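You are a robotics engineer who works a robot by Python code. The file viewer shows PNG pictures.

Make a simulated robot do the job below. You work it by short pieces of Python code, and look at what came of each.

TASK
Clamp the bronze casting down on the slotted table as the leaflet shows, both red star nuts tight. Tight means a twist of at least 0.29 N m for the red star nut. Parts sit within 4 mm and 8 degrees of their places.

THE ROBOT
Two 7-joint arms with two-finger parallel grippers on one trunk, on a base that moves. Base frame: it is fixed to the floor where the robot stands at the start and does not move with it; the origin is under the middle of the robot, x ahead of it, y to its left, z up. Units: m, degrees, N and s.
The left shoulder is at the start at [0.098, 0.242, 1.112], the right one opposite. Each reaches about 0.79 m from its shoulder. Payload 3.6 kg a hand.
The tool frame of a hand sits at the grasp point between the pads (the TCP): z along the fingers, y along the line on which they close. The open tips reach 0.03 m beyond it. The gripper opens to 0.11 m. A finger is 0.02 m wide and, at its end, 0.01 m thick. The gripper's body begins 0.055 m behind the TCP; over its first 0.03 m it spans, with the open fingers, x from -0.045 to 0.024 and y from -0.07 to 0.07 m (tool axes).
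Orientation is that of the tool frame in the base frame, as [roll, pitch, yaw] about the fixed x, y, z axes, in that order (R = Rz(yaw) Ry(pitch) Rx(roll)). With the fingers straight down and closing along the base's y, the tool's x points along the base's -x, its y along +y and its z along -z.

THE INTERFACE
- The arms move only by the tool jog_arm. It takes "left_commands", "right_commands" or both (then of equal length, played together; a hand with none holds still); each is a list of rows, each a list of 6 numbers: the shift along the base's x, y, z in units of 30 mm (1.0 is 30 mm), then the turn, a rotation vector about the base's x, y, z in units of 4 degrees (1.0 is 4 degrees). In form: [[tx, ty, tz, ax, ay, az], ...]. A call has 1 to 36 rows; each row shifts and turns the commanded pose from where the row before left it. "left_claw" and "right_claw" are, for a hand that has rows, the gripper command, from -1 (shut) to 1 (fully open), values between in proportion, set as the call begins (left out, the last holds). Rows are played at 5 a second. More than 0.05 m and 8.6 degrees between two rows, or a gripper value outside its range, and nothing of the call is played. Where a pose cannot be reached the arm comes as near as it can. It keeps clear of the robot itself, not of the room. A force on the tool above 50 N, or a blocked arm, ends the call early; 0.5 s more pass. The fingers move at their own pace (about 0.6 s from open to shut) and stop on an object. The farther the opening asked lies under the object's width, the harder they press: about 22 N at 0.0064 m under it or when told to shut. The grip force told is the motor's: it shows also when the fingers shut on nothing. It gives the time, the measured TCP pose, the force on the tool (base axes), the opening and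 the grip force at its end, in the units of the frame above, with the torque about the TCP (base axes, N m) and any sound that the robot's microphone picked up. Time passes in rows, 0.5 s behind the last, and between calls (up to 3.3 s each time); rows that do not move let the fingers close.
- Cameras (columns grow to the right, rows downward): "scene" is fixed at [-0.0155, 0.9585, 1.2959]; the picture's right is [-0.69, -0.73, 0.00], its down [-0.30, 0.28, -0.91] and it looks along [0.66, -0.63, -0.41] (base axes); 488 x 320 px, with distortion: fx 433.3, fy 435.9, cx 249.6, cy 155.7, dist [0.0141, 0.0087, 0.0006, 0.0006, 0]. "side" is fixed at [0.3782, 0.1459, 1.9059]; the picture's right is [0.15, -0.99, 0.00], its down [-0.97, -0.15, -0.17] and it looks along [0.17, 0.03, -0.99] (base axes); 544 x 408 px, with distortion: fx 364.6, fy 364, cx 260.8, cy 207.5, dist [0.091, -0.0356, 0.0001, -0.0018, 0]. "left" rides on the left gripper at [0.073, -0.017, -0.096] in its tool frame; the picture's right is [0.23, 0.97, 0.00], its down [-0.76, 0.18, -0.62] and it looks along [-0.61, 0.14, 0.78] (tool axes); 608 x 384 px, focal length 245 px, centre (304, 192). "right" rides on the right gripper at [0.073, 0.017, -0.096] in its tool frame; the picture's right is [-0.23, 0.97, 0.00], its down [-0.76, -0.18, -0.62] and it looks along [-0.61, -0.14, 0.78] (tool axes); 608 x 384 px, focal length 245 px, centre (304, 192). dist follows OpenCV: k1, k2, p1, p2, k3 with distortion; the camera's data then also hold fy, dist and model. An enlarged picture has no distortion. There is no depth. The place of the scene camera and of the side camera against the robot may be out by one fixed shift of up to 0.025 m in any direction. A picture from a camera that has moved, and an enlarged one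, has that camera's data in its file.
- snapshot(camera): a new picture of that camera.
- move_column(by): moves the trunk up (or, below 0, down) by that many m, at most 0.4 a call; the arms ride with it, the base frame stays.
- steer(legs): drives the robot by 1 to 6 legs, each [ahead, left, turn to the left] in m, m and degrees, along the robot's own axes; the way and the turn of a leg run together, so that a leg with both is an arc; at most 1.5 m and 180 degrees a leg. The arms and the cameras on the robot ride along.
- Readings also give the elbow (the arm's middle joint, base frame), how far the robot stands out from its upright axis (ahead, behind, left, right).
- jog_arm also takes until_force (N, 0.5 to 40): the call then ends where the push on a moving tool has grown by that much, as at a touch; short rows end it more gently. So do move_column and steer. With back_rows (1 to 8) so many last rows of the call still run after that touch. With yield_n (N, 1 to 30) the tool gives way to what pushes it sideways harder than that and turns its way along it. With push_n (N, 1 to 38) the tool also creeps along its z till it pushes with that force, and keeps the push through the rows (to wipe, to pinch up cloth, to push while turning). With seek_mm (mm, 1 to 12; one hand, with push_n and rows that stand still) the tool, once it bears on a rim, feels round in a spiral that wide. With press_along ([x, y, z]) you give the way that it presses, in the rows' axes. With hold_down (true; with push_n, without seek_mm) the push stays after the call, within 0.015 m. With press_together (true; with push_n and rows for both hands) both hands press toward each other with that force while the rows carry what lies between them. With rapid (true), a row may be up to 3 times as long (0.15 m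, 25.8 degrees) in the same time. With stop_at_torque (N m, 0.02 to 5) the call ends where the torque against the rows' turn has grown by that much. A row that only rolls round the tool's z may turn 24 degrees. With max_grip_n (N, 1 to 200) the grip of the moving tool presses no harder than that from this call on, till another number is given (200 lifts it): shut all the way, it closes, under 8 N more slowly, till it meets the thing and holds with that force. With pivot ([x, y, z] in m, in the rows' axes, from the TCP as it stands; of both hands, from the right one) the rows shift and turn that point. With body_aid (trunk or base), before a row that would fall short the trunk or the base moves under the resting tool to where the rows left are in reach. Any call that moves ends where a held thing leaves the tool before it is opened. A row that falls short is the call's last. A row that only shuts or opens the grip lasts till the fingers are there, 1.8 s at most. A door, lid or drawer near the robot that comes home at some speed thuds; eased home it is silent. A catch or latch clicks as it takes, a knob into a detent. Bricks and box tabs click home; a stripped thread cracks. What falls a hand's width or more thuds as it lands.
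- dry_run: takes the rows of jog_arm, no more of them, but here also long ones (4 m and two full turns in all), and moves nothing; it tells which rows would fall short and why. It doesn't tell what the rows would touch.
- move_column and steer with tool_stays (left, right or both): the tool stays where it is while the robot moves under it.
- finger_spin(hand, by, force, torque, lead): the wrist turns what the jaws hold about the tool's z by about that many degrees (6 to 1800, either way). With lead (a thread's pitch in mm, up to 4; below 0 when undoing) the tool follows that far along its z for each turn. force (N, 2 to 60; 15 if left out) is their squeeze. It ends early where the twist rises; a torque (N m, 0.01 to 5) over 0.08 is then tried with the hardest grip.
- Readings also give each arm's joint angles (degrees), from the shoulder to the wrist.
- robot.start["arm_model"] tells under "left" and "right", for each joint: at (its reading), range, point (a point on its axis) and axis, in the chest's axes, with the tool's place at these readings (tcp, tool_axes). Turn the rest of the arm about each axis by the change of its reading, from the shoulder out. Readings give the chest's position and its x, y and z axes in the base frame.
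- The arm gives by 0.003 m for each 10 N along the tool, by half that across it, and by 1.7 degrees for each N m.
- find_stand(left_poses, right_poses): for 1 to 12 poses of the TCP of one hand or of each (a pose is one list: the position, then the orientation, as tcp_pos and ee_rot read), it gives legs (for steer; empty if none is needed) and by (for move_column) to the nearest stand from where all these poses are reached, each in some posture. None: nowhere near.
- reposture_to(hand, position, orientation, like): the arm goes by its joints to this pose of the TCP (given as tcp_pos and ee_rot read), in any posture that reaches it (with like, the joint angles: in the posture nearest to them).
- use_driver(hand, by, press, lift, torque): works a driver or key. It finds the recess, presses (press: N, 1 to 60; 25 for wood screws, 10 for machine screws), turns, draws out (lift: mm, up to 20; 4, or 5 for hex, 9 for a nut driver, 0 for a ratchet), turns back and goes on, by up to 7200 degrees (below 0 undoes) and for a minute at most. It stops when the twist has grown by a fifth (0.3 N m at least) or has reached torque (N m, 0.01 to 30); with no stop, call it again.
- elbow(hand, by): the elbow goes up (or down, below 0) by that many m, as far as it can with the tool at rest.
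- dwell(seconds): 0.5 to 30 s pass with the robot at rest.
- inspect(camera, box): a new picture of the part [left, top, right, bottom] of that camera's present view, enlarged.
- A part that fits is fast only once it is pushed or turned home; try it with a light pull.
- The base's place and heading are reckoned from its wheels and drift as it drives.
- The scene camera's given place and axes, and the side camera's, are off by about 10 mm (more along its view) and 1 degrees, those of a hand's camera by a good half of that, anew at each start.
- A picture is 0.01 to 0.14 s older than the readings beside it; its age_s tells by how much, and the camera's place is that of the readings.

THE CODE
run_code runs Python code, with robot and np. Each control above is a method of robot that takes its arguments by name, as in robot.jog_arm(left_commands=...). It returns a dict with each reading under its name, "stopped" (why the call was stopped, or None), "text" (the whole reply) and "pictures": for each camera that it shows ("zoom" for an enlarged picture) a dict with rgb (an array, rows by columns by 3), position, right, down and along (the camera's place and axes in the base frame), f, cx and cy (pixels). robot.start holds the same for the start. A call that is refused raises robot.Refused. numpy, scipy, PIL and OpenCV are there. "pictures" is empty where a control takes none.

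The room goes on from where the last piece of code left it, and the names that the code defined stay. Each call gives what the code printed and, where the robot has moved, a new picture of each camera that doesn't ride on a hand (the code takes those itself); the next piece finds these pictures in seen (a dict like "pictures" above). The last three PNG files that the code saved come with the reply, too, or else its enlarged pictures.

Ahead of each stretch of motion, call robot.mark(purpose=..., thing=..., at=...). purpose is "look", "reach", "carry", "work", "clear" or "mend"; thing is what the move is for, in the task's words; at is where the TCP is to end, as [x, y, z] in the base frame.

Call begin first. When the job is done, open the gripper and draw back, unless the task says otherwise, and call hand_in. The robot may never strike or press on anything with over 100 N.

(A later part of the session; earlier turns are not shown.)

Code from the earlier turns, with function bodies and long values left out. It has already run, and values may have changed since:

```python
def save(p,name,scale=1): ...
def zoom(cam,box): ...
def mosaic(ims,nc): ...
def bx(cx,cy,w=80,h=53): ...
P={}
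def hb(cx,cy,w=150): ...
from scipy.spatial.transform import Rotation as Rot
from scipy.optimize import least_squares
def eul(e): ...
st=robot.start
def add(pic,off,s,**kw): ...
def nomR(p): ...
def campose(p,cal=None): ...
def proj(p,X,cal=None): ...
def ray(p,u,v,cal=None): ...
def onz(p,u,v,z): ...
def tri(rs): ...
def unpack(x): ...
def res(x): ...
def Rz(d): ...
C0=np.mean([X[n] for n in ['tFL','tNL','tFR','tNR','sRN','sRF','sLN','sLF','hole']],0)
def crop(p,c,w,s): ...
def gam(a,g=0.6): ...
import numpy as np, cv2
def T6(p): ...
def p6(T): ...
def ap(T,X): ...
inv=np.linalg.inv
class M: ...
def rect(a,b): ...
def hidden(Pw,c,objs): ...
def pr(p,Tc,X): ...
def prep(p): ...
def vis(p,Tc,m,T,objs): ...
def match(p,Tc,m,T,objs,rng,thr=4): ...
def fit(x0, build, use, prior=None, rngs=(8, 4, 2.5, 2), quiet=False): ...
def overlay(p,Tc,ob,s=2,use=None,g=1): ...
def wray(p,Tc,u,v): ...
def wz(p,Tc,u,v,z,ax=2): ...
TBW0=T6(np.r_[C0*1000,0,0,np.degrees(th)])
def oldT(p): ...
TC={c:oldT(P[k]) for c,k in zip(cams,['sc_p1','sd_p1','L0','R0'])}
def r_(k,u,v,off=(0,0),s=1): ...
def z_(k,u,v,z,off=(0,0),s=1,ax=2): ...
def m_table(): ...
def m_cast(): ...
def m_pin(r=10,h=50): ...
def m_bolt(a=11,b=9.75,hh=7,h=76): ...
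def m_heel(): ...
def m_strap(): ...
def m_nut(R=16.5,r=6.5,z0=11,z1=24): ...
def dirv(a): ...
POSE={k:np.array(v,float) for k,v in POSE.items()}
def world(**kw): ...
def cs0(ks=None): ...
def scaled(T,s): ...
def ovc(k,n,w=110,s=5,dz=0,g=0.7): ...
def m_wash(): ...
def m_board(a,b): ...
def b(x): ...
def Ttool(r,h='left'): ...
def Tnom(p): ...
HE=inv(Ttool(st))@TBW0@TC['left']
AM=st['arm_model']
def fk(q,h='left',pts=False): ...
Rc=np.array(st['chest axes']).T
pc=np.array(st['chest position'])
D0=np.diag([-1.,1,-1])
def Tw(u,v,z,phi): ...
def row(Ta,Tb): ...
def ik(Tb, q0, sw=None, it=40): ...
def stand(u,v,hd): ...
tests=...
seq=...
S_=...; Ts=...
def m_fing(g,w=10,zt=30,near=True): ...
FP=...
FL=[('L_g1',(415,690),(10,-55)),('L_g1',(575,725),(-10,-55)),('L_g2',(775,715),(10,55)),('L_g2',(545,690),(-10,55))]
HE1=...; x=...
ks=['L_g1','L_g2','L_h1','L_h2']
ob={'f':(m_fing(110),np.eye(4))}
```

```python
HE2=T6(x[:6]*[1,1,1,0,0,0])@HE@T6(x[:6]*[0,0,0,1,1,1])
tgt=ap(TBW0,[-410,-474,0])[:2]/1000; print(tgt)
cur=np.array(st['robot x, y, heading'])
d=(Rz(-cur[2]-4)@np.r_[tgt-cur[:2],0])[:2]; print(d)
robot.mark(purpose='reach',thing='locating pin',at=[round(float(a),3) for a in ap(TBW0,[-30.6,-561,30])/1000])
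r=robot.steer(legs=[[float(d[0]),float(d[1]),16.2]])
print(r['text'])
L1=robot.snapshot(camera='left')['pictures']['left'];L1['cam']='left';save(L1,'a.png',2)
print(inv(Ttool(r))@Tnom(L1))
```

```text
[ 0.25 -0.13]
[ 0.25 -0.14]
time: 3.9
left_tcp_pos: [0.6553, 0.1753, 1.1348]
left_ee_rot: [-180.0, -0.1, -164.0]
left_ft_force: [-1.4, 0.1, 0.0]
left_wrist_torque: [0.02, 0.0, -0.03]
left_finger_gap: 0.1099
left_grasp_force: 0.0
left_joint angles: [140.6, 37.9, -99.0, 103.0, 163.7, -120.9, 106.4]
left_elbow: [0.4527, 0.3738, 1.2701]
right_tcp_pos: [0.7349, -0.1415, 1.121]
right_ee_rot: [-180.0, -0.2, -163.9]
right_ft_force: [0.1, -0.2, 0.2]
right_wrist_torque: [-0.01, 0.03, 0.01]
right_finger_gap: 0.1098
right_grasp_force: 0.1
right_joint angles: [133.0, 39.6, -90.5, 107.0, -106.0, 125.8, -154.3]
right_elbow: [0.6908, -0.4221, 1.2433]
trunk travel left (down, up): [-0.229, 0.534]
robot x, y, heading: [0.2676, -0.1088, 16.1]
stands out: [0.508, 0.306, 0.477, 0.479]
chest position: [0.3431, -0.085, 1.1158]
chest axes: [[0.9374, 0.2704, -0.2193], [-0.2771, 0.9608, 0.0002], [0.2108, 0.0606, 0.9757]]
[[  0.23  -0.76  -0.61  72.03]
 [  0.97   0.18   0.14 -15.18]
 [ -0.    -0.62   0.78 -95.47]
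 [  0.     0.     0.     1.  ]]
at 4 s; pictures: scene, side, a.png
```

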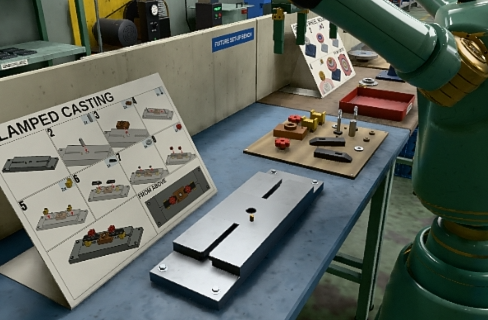

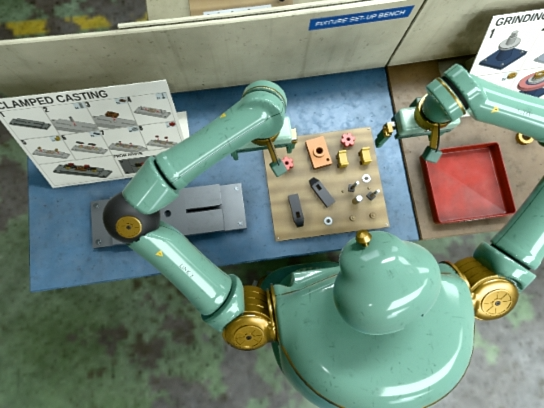

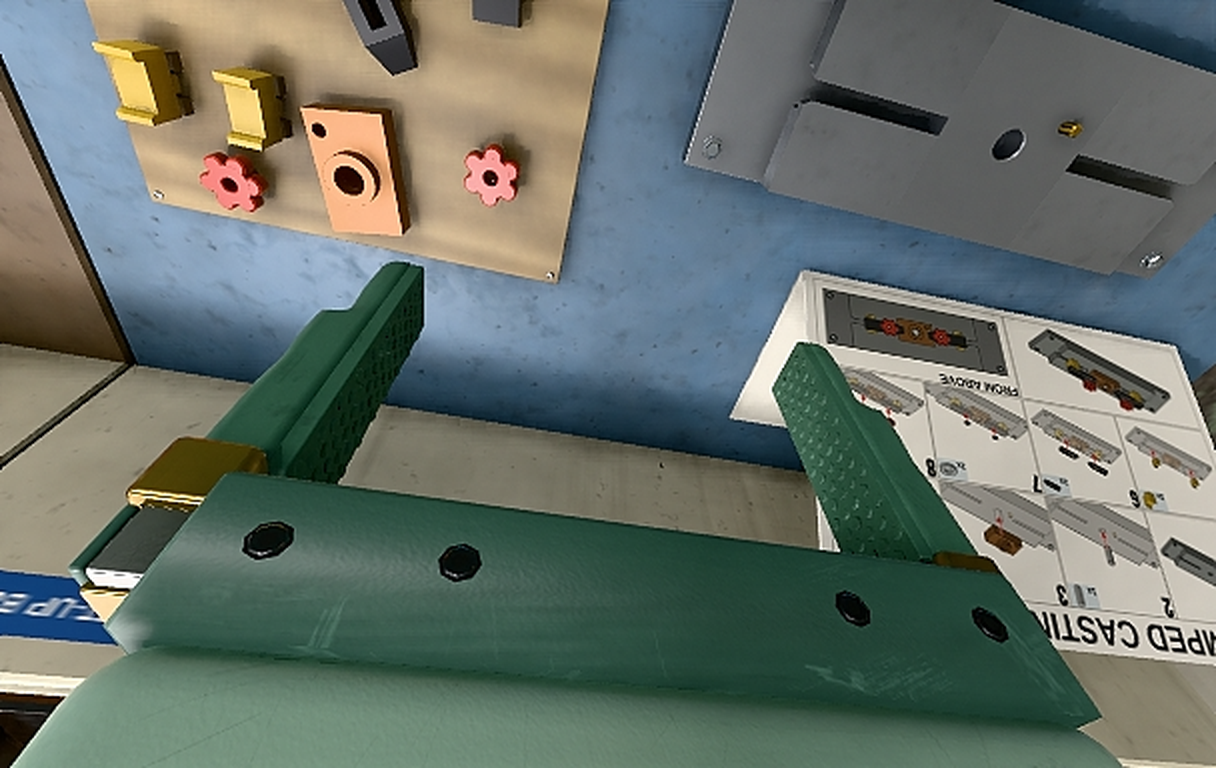

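```python
lib2=r'''
def zc(cam,box):
    p=zoom(cam,[float(a) for a in box]);p['cam']=cam;return p
def zat(cam,Xw,w=None):
    # enlarged picture of a fixed camera round a world point
    f,cx,cy,W,H,k1={'scene':(434.5,249.6,155.7,488,320,.0141),'side':(364.3,260.8,207.5,544,408,.085)}[cam]
    Y=ap(inv(TC[cam]),np.array(Xw,float));a=Y[:2]/Y[2];a=a*(1+k1*a@a);w=w or W/6;h=w*H/W
    return zc(cam,bx(np.clip(cx+f*a[0],w/2,W-w/2),np.clip(cy+f*a[1],h/2,H-h/2),w,h))
def handpics():
    return [zc('left',b) for b in ([0,0,304,192],[304,0,608,192],[152,50,456,242],[400,150,608,281])]
def look(skip=(),held=None,rngs=(10,5,3,2),show=True):
    global HP,Tc,TWB,TT
    HP=handpics(); Tn=Tnom(HP[0]); T0=TWB@Tn@NC
    use=[n for n in POSE if n not in skip and n!=held]
    def b(x):
        T=T0@T6(x); return [(p,T) for p in HP],(world(**{held:T@inv(HE)@GR}) if held else world())
    x=fit(np.zeros(6),b,use,prior=lambda x:x/[5,5,5,.3,.3,.3],rngs=rngs)
    Tc=T0@T6(x); TT=Tc@inv(HE)
    LOG.append(dict(r=Ttool(R_),n=Tn,c=Tc,q=R_['left_joint angles']))
    print('cam corr',Tc[:3,3]-T0[:3,3],x[3:],'tool',tp(TT))
    TWB=TWB.copy(); TWB[:3,3]+=Tc[:3,3]-T0[:3,3]
    if show: showhand(held)
def showhand(held=None,name='a.png'):
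    ob=world(**{held:TT@GR}) if held else world()
    save(overlay(HP[2],Tc,ob,1.8,g=.75),name)
def tp(T):
    e=Rot.from_matrix(T[:3,:3]@D0).as_euler('zyx',degrees=True)
    return np.r_[T[:3,3],e[2],e[1],e[0]]
def now():  # tool pose in the table's frame from the readings
    p=robot.snapshot(camera='left')['pictures']['left']
    return TWB@Tnom(p)@NC@inv(HE)
def plan(T0,T1,via=(),vmax=42,acc=14,rad=35,turn=(0,1),wmax=8.2,vend=0):
    pts=[T0[:3,3]]+[np.array(v,float) for v in via]+[T1[:3,3]]; Q=[pts[0]]
    for i in range(1,len(pts)-1):
        a,b,c=pts[i-1:i+2];la,lc=np.linalg.norm(b-a),np.linalg.norm(c-b)
        p0=b+(a-b)/la*min(rad,la*.5);p2=b+(c-b)/lc*min(rad,lc*.5)
        Q+=[(1-t)**2*p0+2*t*(1-t)*b+t*t*p2 for t in np.linspace(0,1,12)]
    Q=np.array(Q+[pts[-1]]);s=np.r_[0,np.cumsum(np.linalg.norm(np.diff(Q,axis=0),axis=1)+1e-9)];Lp=s[-1]
    rv=np.degrees(Rot.from_matrix(T1[:3,:3]@T0[:3,:3].T).as_rotvec());A=np.linalg.norm(rv)
    g=np.linspace(0,Lp,801);fr=np.clip((g/Lp-turn[0])/(turn[1]-turn[0]),0,1);fr=.5*fr+.5*fr*fr*(3-2*fr)
    mid=(g[1:]+g[:-1])/2;v=np.minimum(vmax,np.minimum(np.sqrt(2*acc*mid),np.sqrt(vend**2+2*acc*.7*(Lp-mid))))
    dt=np.maximum(np.diff(g)/v,np.diff(fr)*A/wmax);t=np.r_[0,np.cumsum(dt)];n=int(np.ceil(t[-1]))
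    gi=np.interp(np.linspace(0,t[-1],n+1),t,g);X_=np.stack([np.interp(gi,s,Q[:,k]) for k in range(3)],1);F=np.interp(gi,g,fr)
    Rb=TWB[:3,:3].T
    return np.c_[np.diff(X_,axis=0)@Rb.T/30,np.outer(np.diff(F),Rb@rv)/4].tolist()
def claw(mm): return float(np.clip(mm/55-1,-1,1))
def rep(r):
    global R_; R_=r
    print('t',r['time'],'stop:',r['stopped'],'| tcp',tp(TWB@Ttool(r)),'F',TWB[:3,:3]@r['left_ft_force'],'M',TWB[:3,:3]@r['left_wrist_torque'],'gap',r['left_finger_gap'],'grip',r['left_grasp_force'],'q',np.round(r['left_joint angles']))
    for l in r['text'].split('\n'):
        if not l.startswith(('time','left_tcp','left_ee','left_ft_force:','left_wrist','left_finger','left_grasp','left_joint','left_elbow','right_','trunk travel','robot x','stands','chest')): print('   >',l)
    return r
def jog(rows,gap=None,**kw):
    if gap is not None: kw['left_claw']=claw(gap)
    return rep(robot.jog_arm(left_commands=rows,**kw))
def mark(pu,thing,Xw): robot.mark(purpose=pu,thing=thing,at=[round(float(a),4) for a in ap(inv(TWB),np.array(Xw[:3],float))/1000])
def lin(d,n,rot=(0,0,0)): return [[*(TWB[:3,:3].T@np.array(d,float)/30/n),*(TWB[:3,:3].T@np.array(rot,float)/4/n)]]*n
Z=[[0.]*6]
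def dry(rows,**kw):
    t=robot.dry_run(left_commands=rows,**kw)['text']; print(len(rows),'rows:',t); return t.startswith('every row')
'''
exec(lib2)
HE0=HE.copy(); HE=HE1.copy(); R_=r; LOG=[dict(r=Ttool(st),n=Tnom(P['L0']),c=TC['left'],q=st['left_joint angles'])]
NC=inv(Tnom(P['L0']))@Ttool(st)@HE
TWB=inv(TBW0); TWB[:3,3]+=TC['left'][:3,3]-(TWB@Tnom(P['L0'])@NC)[:3,3]
look(rngs=(20,12,6,3,2),show=False)
save(mosaic([overlay(p,Tc,world(),1.4) for p in HP[:2]],2),'a.png')
print(p6(TWB),p6(Tc@inv(Tnom(HP[0])@NC)))
rows=plan(TT,Tw(-30.6,-561,80,-40),via=[(-30.6,-561,150)],rad=80)
rr=plan(np.eye(4),T6([-40,-170,0,0,0,0]));n=len(rows)
w=np.sin(np.pi*(np.arange(n)+.5)/n);w/=w.sum();rrows=np.outer(w,np.sum(rr,0)).tolist()
dry(rows,right_commands=rrows)
```

```text
fit n 2941 med 0.2 in 0.9
cam corr [ 1.67  1.04 -0.94] [ 0.01 -0.04 -0.06] tool [  60.28 -289.03  296.09   -0.01    0.01   -0.01]
[-618.31 -274.86 -840.01    0.      0.    -16.18] [-618.16 -276.54 -840.13   -0.06   -0.03  -16.16]
13 rows: right hand would fall short: row 10, 11, 12 (row 10: joint 1, 7 at its end (1 is at the shoulder); short by 0.004 m and 0.0 degrees; another posture of the arm reaches the last pose; with body_aid the robot looks for a place from which the rows are in reach)
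at 4 s; pictures: scene, side, a.png
```

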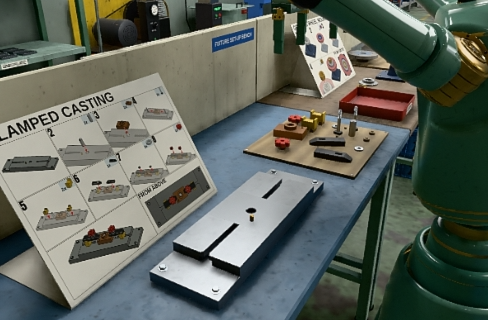

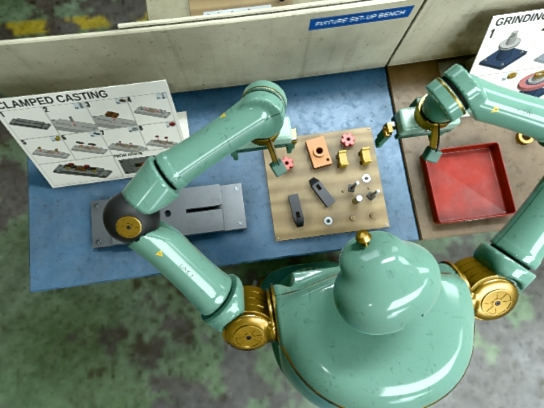

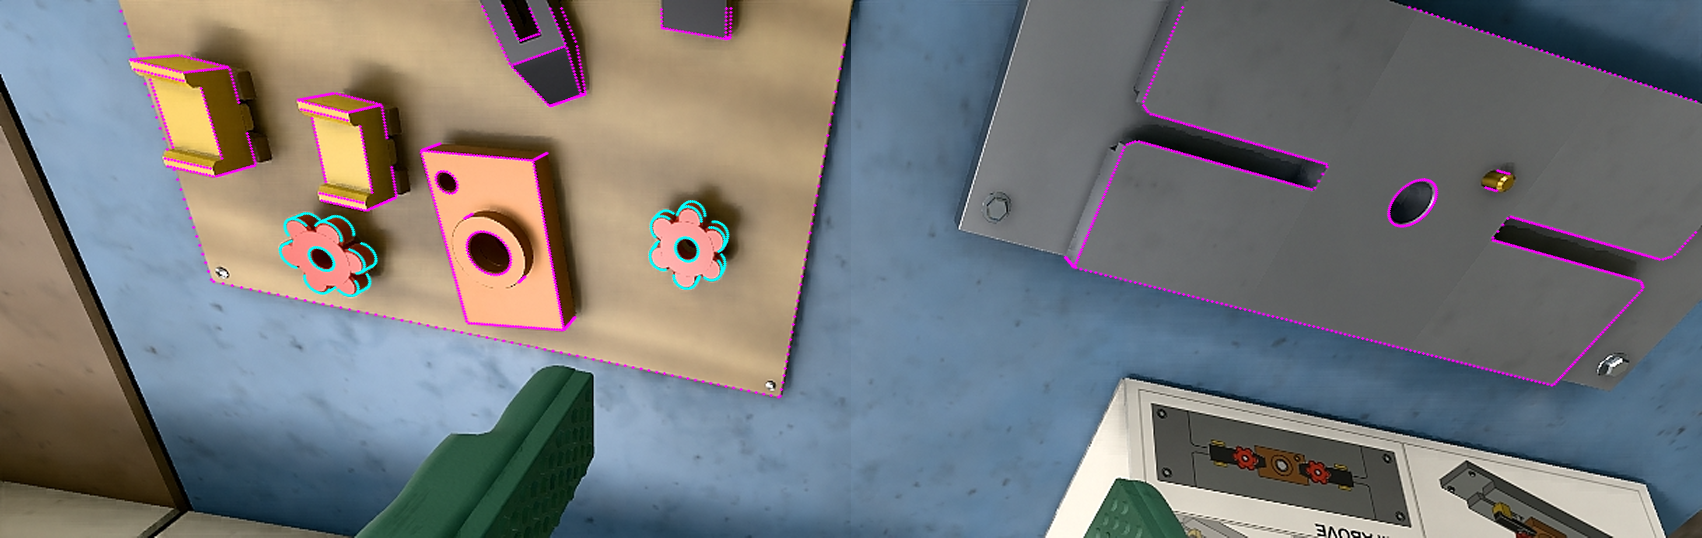

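```python
def m_fbox(g):
    m=M(1.5)
    for s in(1,-1):
        y0,y1=sorted([s*g/2,s*(g/2+10)]); m.prism([(10,y0),(10,y1),(-10,y1),(-10,y0)],4,30,bot=False)
    return m
def fov(p,T,g,s=2,extra={}):
    q={k:v for k,v in p.items() if k not in('g','m')};prep(q);q['m'][:]=False
    return overlay(q,TC[p['cam']],{'f':(m_fbox(g),T),**extra},s,g=.55)
p=zat('scene',TT[:3,3]-[0,0,10]); save(fov(p,TT,110,3),'a.png')
rr=row(np.eye(4),T6([*(TWB[:3,:3].T@[-20,-180,0]),0,0,-28]));rrows=np.outer(w,rr).tolist()
dry(rows,right_commands=rrows)
```

```text
13 rows: every row is in reach
at 4 s; pictures: scene, side, a.png
```

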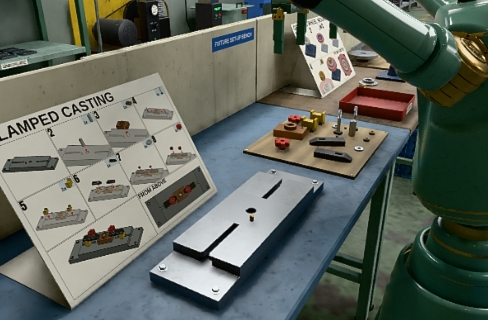

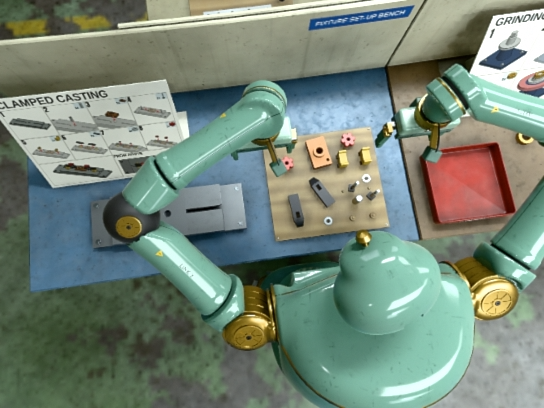

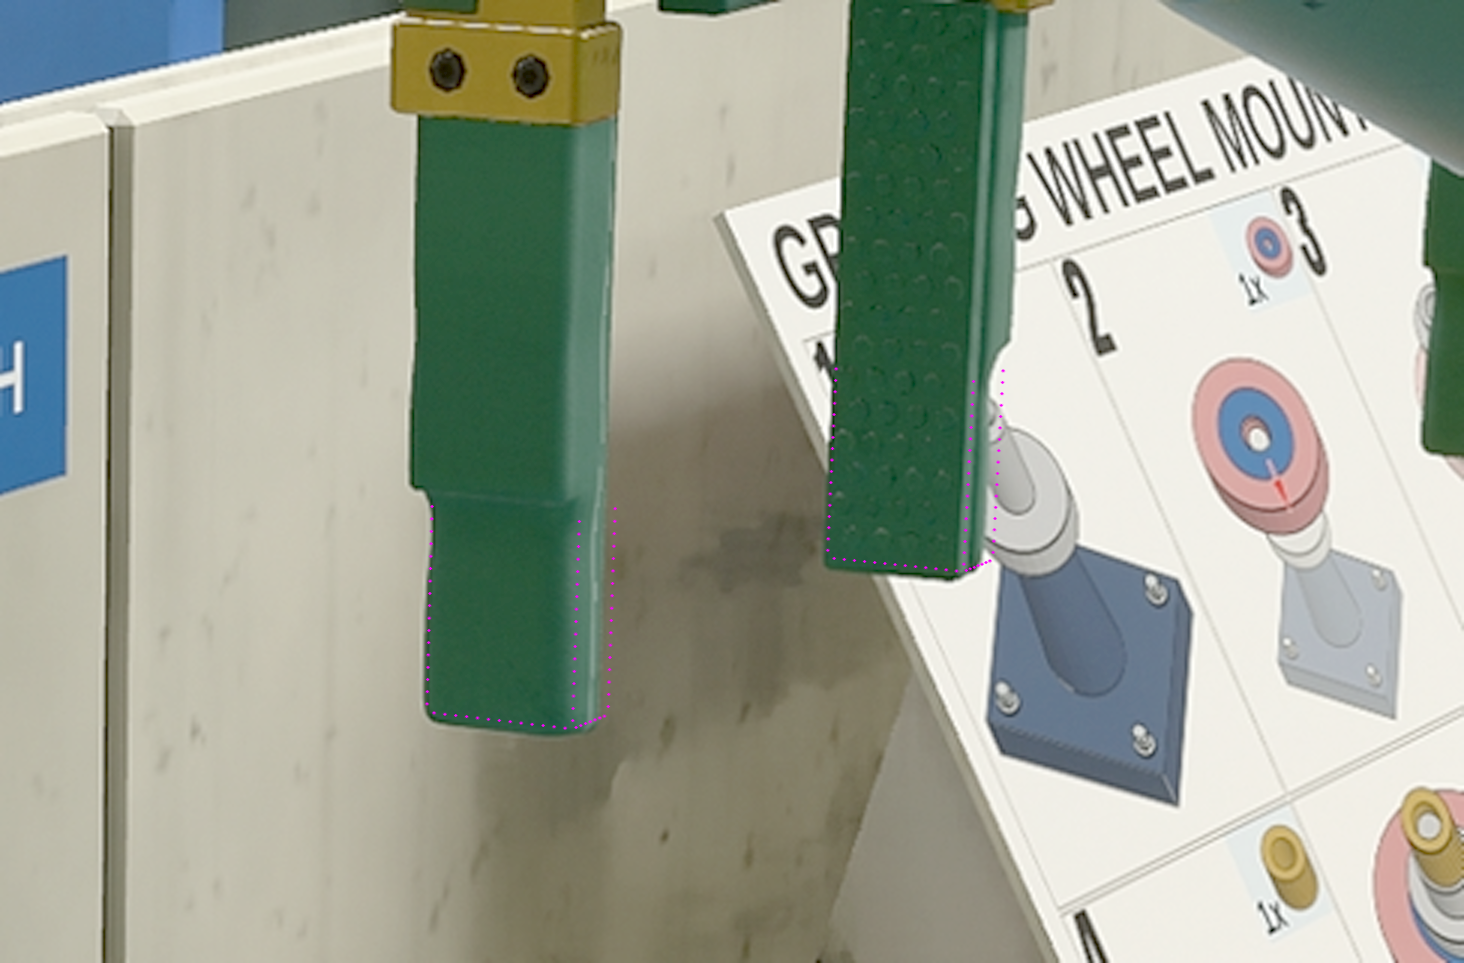

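```python
rows=plan(TT,Tw(-30.6,-561,66,-40),via=[(-30.6,-561,150)],rad=80);n=len(rows)
w=np.sin(np.pi*(np.arange(n)+.5)/n);w/=w.sum();rrows=np.outer(w,rr).tolist()
mark('reach','locating pin',(-30.6,-561,28))
jog(rows,gap=40,right_commands=rrows)
look()
p=zat('scene',TT[:3,3]-[0,0,35]); save(fov(p,TT,R_['left_finger_gap']*1000,3),'b.png');FPICS=[(p,Tc.copy(),R_['left_finger_gap']*1000)]
print(R_['chest position'],R_['right_tcp_pos'])
```

```text
t 7.4 stop: None | tcp [ -32.27 -559.72   63.59    0.05    0.22  -39.78] F [-0.35  0.94 -0.2 ] M [ 0.01  0.01 -0.01] gap 0.0405 grip 0.0 q [108.  -7. -98.  98. 124. -97.  94.]
   > left joints allow a turn about the tool's z of: [300.0, -120.0]
   > right joints allow a turn about the tool's z of: [340.0, -10.0]
fit n 2030 med 0.16 in 0.93
cam corr [1.81 0.5  0.51] [ 0.    0.   -0.13] tool [ -31.18 -560.21   66.71   -0.01    0.27  -39.74]
[0.3423, -0.0855, 1.1154] [0.7676, -0.3199, 1.12]
at 7 s; pictures: scene, side, a.png, b.png
```

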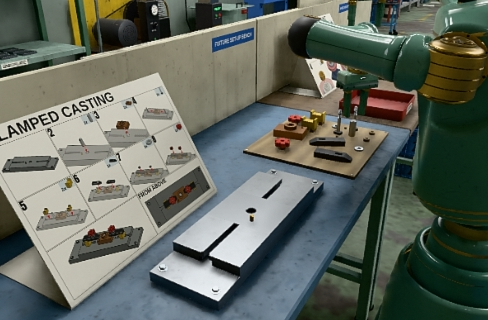

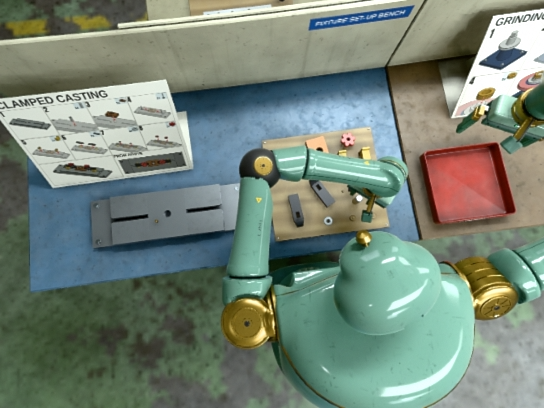

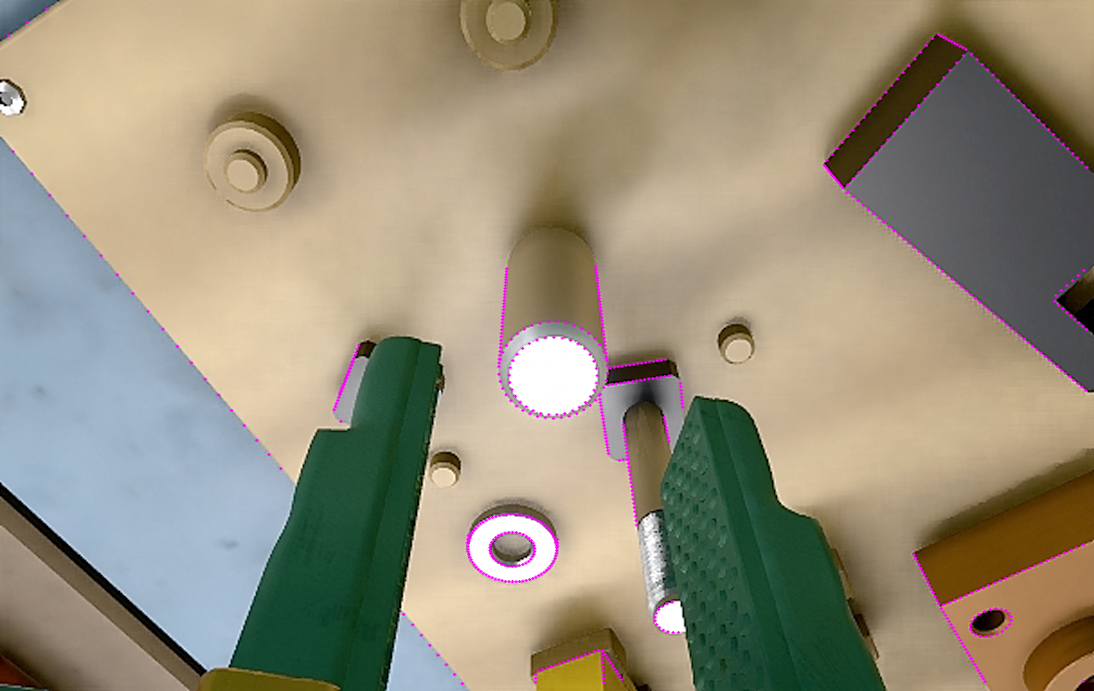

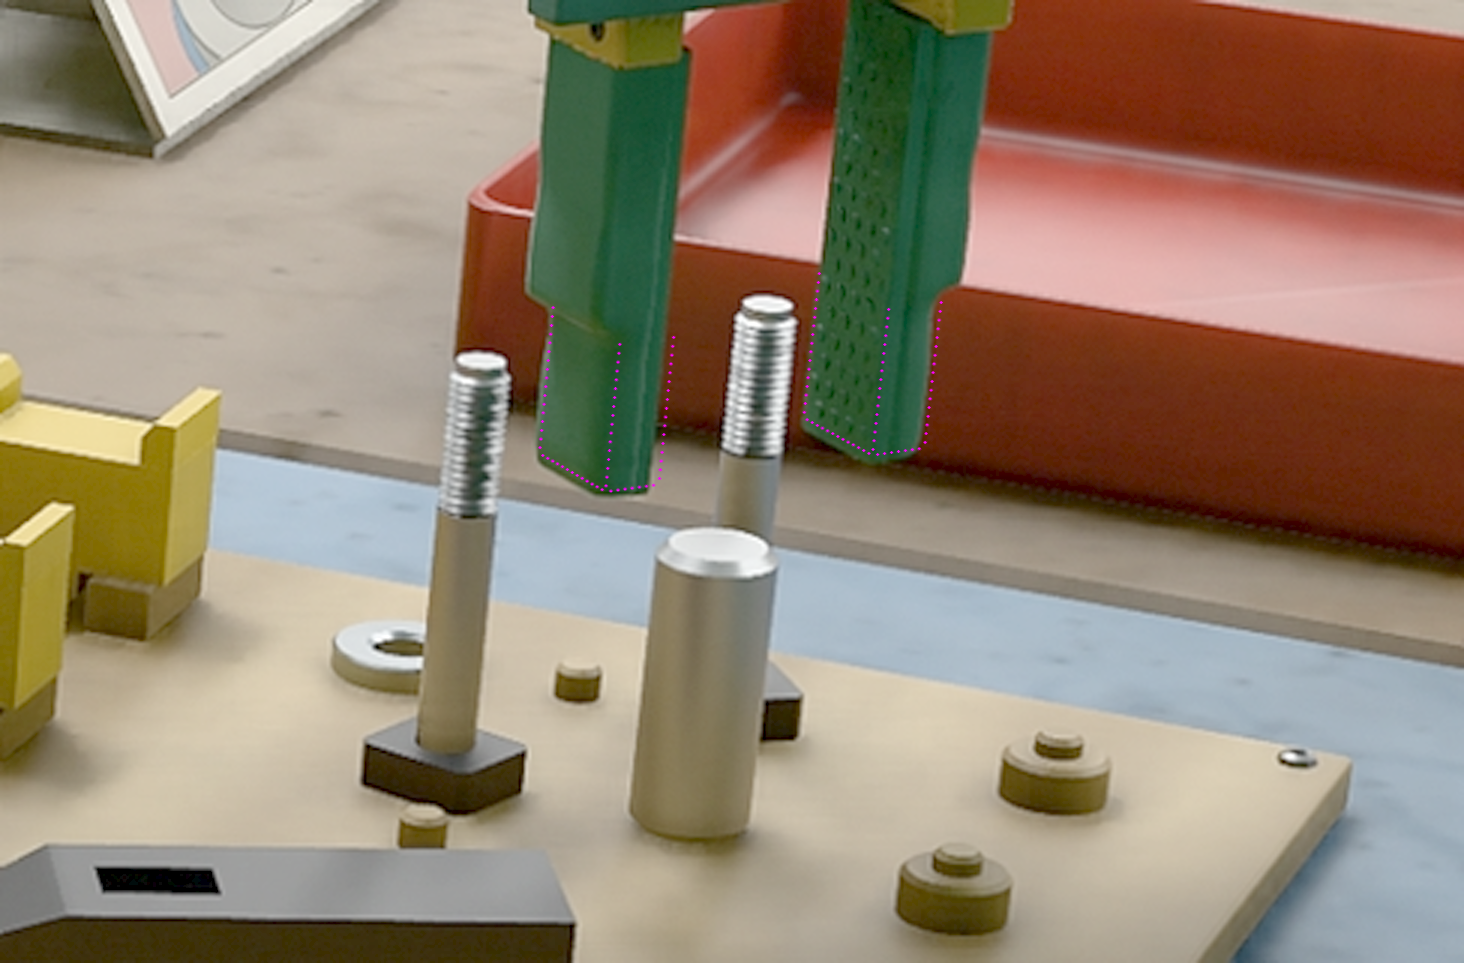

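```python
HE[:3,3]+=[0.4,0,-1.0]; TT=Tc@inv(HE)
def grasp(Tg,**kw):
    jog(plan(TT,Tg,vmax=16,acc=8))
    return jog(Z*2,left_claw=-1,**kw)
grasp(Tw(-30.6,-561,29,-40))
look(skip=['pin'])
GR=inv(TT)@T6(POSE['pin']);print(p6(GR))
```

```text
t 8.7 stop: None | tcp [ -29.68 -559.76   27.7    -0.18   -0.37  -40.28] F [-0.63 -0.75  0.  ] M [ 0.03 -0.01  0.01] gap 0.0405 grip 0.1 q [ 104.   -8. -101.   98.  118.  -94.   93.]
   > left joints allow a turn about the tool's z of: [290.0, -110.0]
t 9.5 stop: None | tcp [ -30.78 -560.69   28.8    -0.26   -0.31  -40.28] F [-0.87 -0.48 -0.2 ] M [-0.01 -0.02  0.02] gap 0.0192 grip 22.4 q [ 104.   -8. -101.   98.  118.  -95.   93.]
   > left_mean force: [0.06, -0.33, 0.23]
   > left joints allow a turn about the tool's z of: [290.0, -110.0]
fit n 1192 med 0.14 in 0.94
cam corr [-0.41 -0.92 -0.53] [ 0.06  0.02 -0.17] tool [ -30.23 -561.44   28.31   -0.09   -0.24  -40.2 ]
[   0.79    0.04   58.31 -179.91   -0.24  139.8 ]
at 10 s; pictures: scene, side, a.png
```

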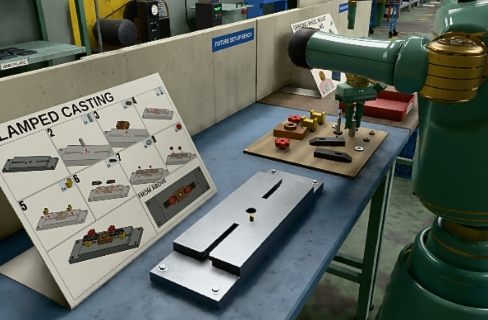

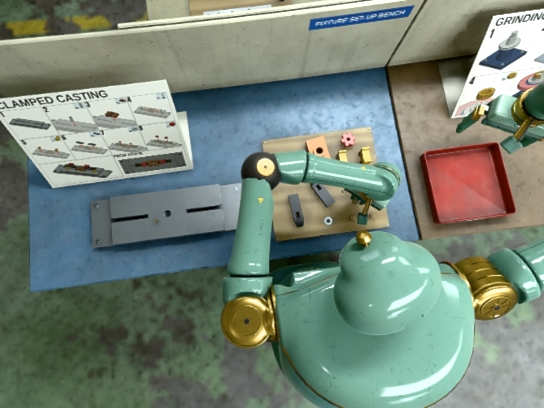

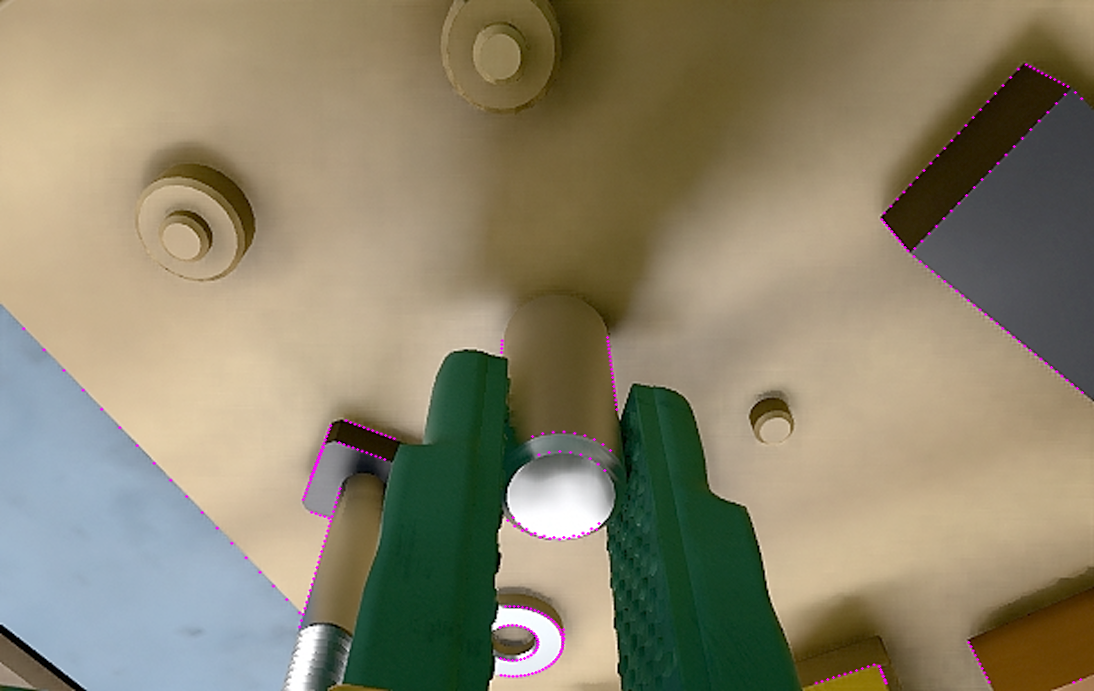

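```python
lib3=r'''
def fitheld(n,sg=(2,1,2,1,2,1),rngs=(8,4,2.5),cams_=('scene',),dz=10,show=True):
    global GR,FX
    c=ap(TT@GR,[0,0,dz]); FX=[zat(k,c) for k in cams_]
    Tp=T6([0,0,22,0,0,0])
    def G(x): return Tp@T6(x)@inv(Tp)@GR
    def b(x): return [(HP[2],Tc)]+[(p,TC[p['cam']]) for p in FX],{**world(**{n:TT@G(x)}),'f':(m_fsol(R_['left_finger_gap']*1000),TT)}
    x=fit(np.zeros(6),b,[n],prior=lambda x:x/np.array(sg),rngs=rngs); GR=G(x)
    print(n,'moved in hand',x,'now at',p6(TT@GR))
    if show:
        ob=world(**{n:TT@GR})
        save(mosaic([overlay(HP[2],Tc,ob,1.5,g=.75),overlay(FX[0],TC[FX[0]['cam']],ob,1.8,g=.75)],2),'a.png')
def m_fsol(g):
    m=M()
    for s in(1,-1):
        y0,y1=sorted([s*(g/2+.6),s*(g/2+10)]); m.box(-10,10,y0,y1,4,30)
        y0,y1=sorted([s*(g/2+.6),s*(g/2+16)]); m.box(-10,10,y0,y1,-55,4)
    return m
def carry(T1,zs,T0=None,check=False,gap=None,turn=(.12,.9),rad=45,**kw):
    T0=TT if T0 is None else T0
    via=[[*T[:2,3],zs] for T in(T0,T1) if zs>T[2,3]+1]
    rows=plan(T0,T1,via=via,turn=turn,rad=rad,**kw)
    if dry(rows) and not check: return jog(rows,gap=gap)
    if not check: raise RuntimeError('not in reach')
'''
exec(lib3)
mark('carry','locating pin',(0,0,38))
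T1=T6([0,0,8,0,0,0])@inv(GR)
carry(T1,120)
look(held='pin',show=False);fitheld('pin',sg=(2,1,2,1,2,.01))
```

```text
20 rows: every row is in reach
t 13.9 stop: None | tcp [  2.03   2.58  65.96  -0.12  -0.29 -40.18] F [ 0.16 -0.15 -1.2 ] M [-0.02  0.02  0.02] gap 0.0192 grip 21.8 q [ 104.   92.  -94.  118.  122. -106.   19.]
   > left joints allow a turn about the tool's z of: [190.0, -150.0]
fit n 750 med 0.23 in 0.96
cam corr [-0.97 -0.13  0.9 ] [ 0.09 -0.02 -0.12] tool [ -0.83   1.3   67.07  -0.09  -0.21 -40.22]
fit n 113 med 0.15 in 0.87
pin moved in hand [-0.37  0.27  0.01  0.03 -0.17  0.  ] now at [-0.67  1.62  8.74 -0.14 -0.08 -0.02]
at 14 s; pictures: scene, side, a.png
```

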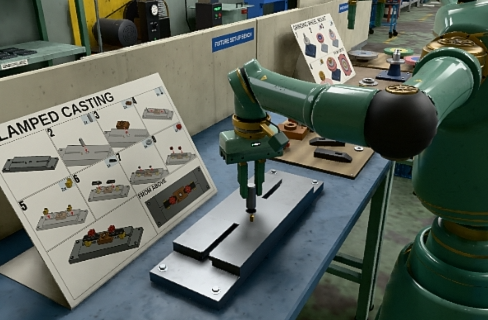

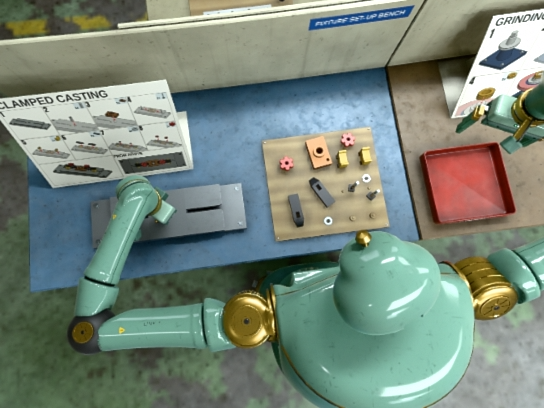

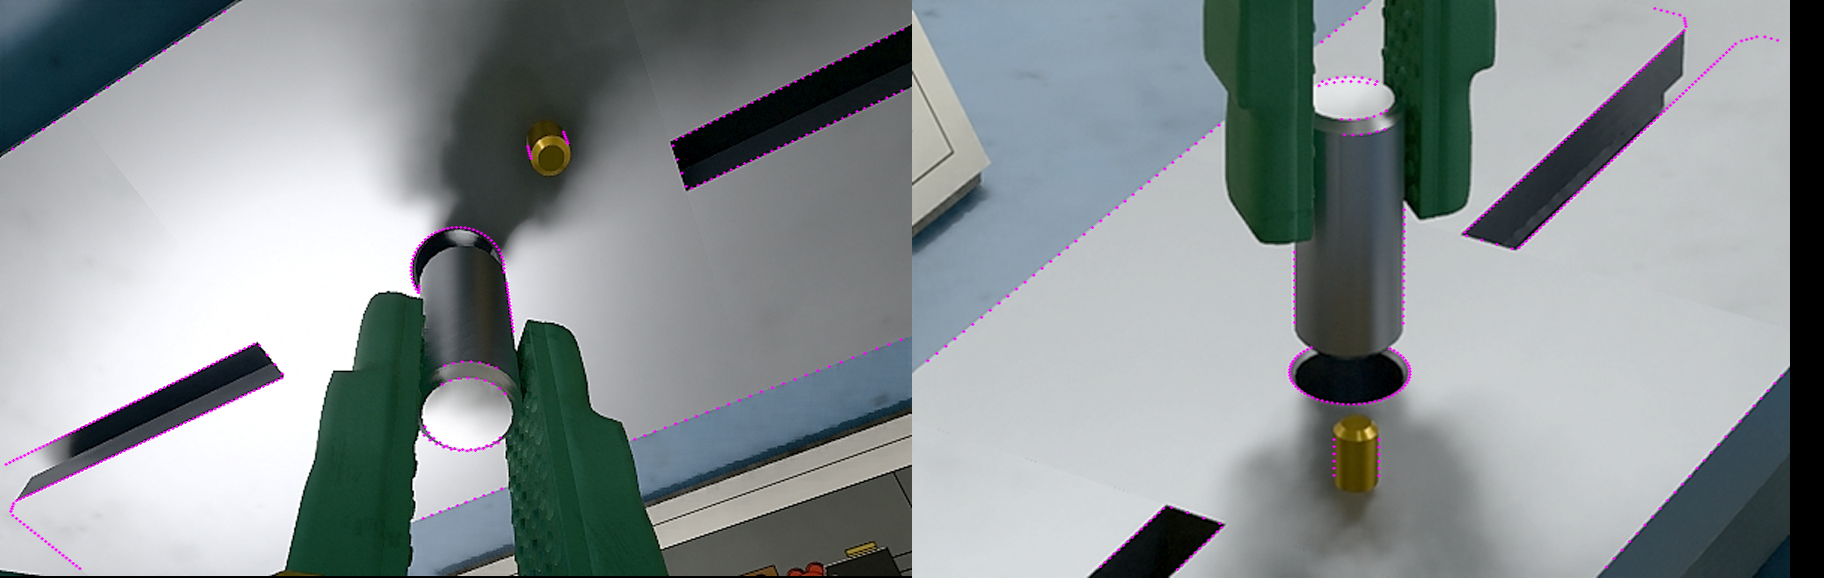

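```python
def setdown(n,goal,zmid,over=3,force=8,step=4,rot=True,**kw):
    # first rows bring the held thing over its goal at height zmid, then straight down till it bears
    G=T6(goal); Gm=G.copy(); Gm[2,3]=zmid
    T1=Gm@inv(GR)
    if not rot:
        T1=TT.copy(); T1[:3,3]+=Gm[:3,3]-(TT@GR)[:3,3]
    d=T1[:3,3]-TT[:3,3]; rv=np.degrees(Rot.from_matrix(T1[:3,:3]@TT[:3,:3].T).as_rotvec()); print('corr',d,rv)
    k=max(2,int(np.ceil(np.linalg.norm(d)/step))); h=zmid-goal[2]+over
    return jog(lin(d,k,rv)+lin([0,0,-h],int(np.ceil(h/step))),until_force=force,**kw)
setdown('pin',[0,0,-20,0,0,0],3,over=5,force=10,rot=False)
look(held='pin',show=False);fitheld('pin',sg=(2,1,2,1,2,.01))
```

```text
corr [ 0.67 -1.62 -5.74] [0. 0. 0.]
t 16.5 stop: stopped in row 9 (left hand): the force on the tool changed by as much as was asked; the commanded pose now lies on the row's line, as far along as the tool got | tcp [  2.09  -1.18  38.46   0.03  -0.42 -40.28] F [-0.33  1.03  2.4 ] M [ 0.03 -0.02  0.  ] gap 0.0192 grip 22.5 q [100.  91. -96. 117. 116. -99.  17.]
   > left joints allow a turn about the tool's z of: [180.0, -150.0]
   > stopped in row 9 (left hand): the force on the tool changed by as much as was asked; the commanded pose now lies on the row's line, as far along as the tool got
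fit n 526 med 0.22 in 0.98
cam corr [ 0.16  0.01 -0.31] [ 0.03  0.04 -0.12] tool [  0.18  -0.77  38.14  -0.    -0.23 -40.22]
fit n 73 med 0.12 in 0.81
pin moved in hand [ 0.15  0.01 -0.15 -0.12  0.25  0.  ] now at [  0.18  -0.09 -20.02   0.19   0.02  -0.02]
at 16 s; pictures: scene, side, a.png
```

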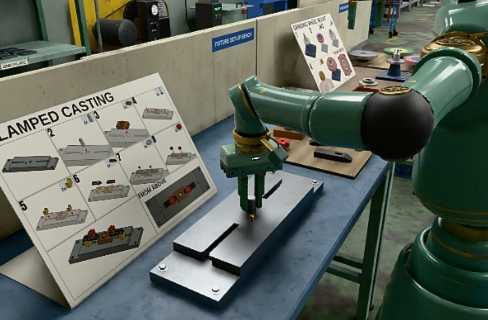

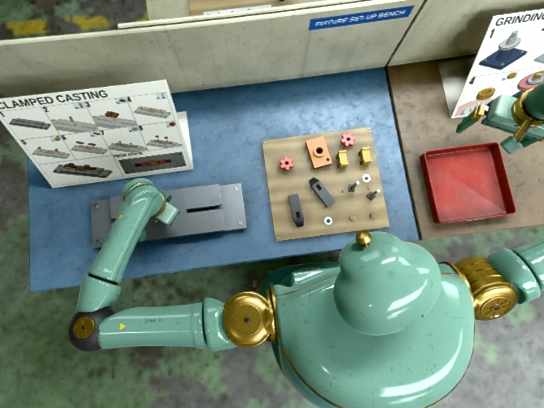

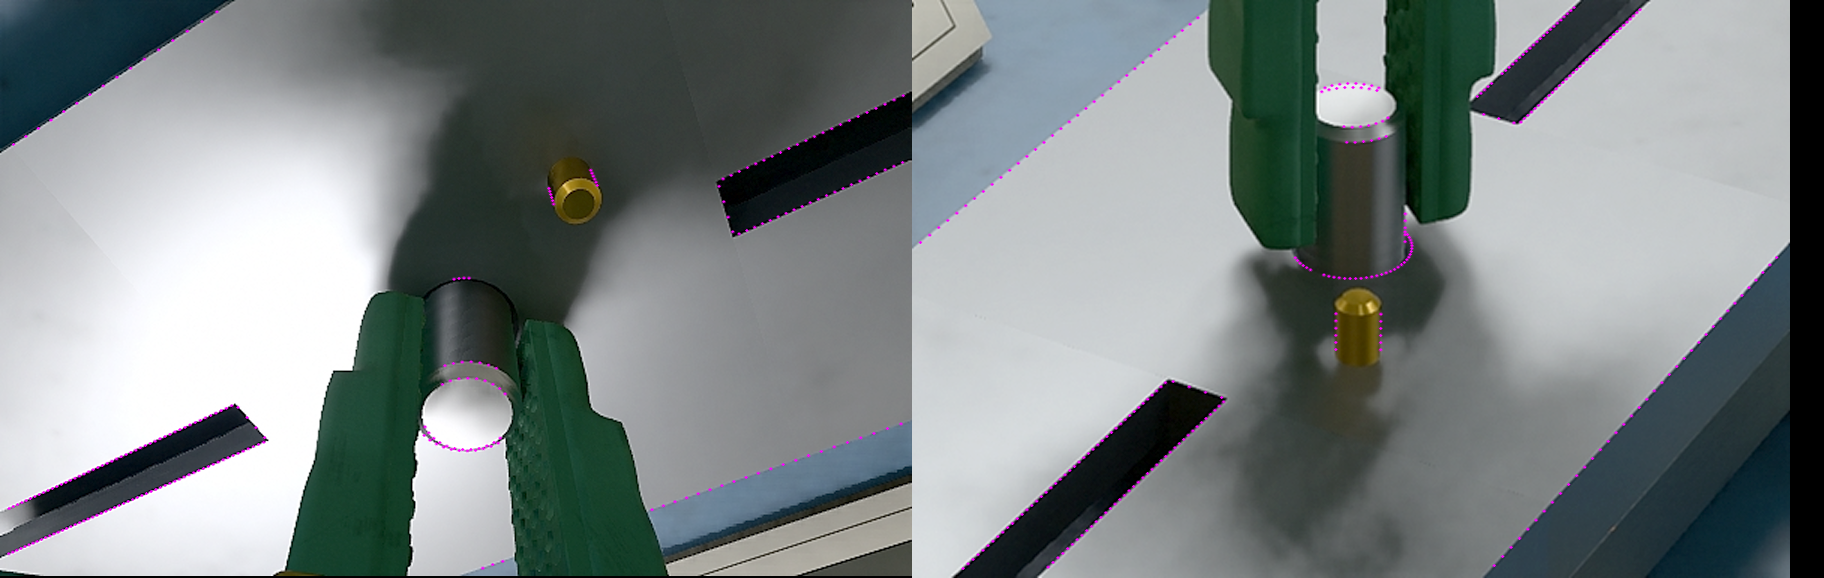

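```python
POSE['pin']=np.array([0,0,-20,0,0,0.])
def release(thing,gap):
    mark('clear',thing,TT[:3,3]); return jog(Z,gap=gap)
release('locating pin',72)
mark('reach','bronze casting',(132.6,-472.5,4))
carry(Tw(132.6,-472.5,45,8.3),100)
look()
p=zat('scene',[0,0,10])
def fitobj(n,pics,free=(0,1,2,5),sg=(3,3,3,3,3,10),rngs=(6,3,2),upd=True):
    free=list(free);p0=POSE[n].copy()
    def f(x): q=p0.copy();q[free]+=x;return q
    cs=[(p,Tc if p['cam']=='left' else TC[p['cam']]) for p in pics]
    x=fit(np.zeros(len(free)),lambda x:(cs,world(**{n:f(x)})),[n],prior=lambda x:x/np.array(sg)[free],rngs=rngs)
    print(n,f(x))
    if upd: POSE[n]=f(x)
p2=zat('side',[0,0,10]);fitobj('pin',[p,p2],free=(0,1,2),upd=False)
fitobj('cast',HP,free=(0,1,5))
mh=M(1);mh.circ((0,0,-20),10.2)
save(mosaic([overlay(P['side_tr'],TC['side'],{'h':(mh,np.eye(4))},4,g=.6)[750:1150,0:500],p['rgb']],2),'b.png')
```

```text
t 17.4 stop: None | tcp [  2.84  -0.2   36.96  -0.19  -0.23 -40.28] F [0.52 0.37 0.1 ] M [-0.01 -0.01  0.01] gap 0.0722 grip 0.0 q [100.  91. -96. 117. 116. -99.  17.]
   > left_mean force: [-0.02, -0.27, 0.12]
   > left joints allow a turn about the tool's z of: [180.0, -150.0]
18 rows: every row is in reach
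t 21.9 stop: None | tcp [ 130.93 -472.8    44.96    0.13   -0.18    8.32] F [ 0.44 -0.65  0.  ] M [0.02 0.01 0.01] gap 0.0722 grip 0.1 q [ 105.    6. -101.   79.  124.  -96.  111.]
   > left joints allow a turn about the tool's z of: [310.0, -90.0]
fit n 1853 med 0.3 in 0.81
cam corr [-0.87  0.59 -0.71] [ 0.07 -0.   -0.05] tool [ 131.9  -472.49   45.65    0.01   -0.14    8.35]
fit n 199 med 0.19 in 0.92
pin [  0.17  -0.   -19.95   0.     0.     0.  ]
fit n 475 med 0.08 in 0.99
cast [ 132.64 -472.53  -30.      0.      0.      8.36]
at 22 s; pictures: scene, side, a.png, b.png
```

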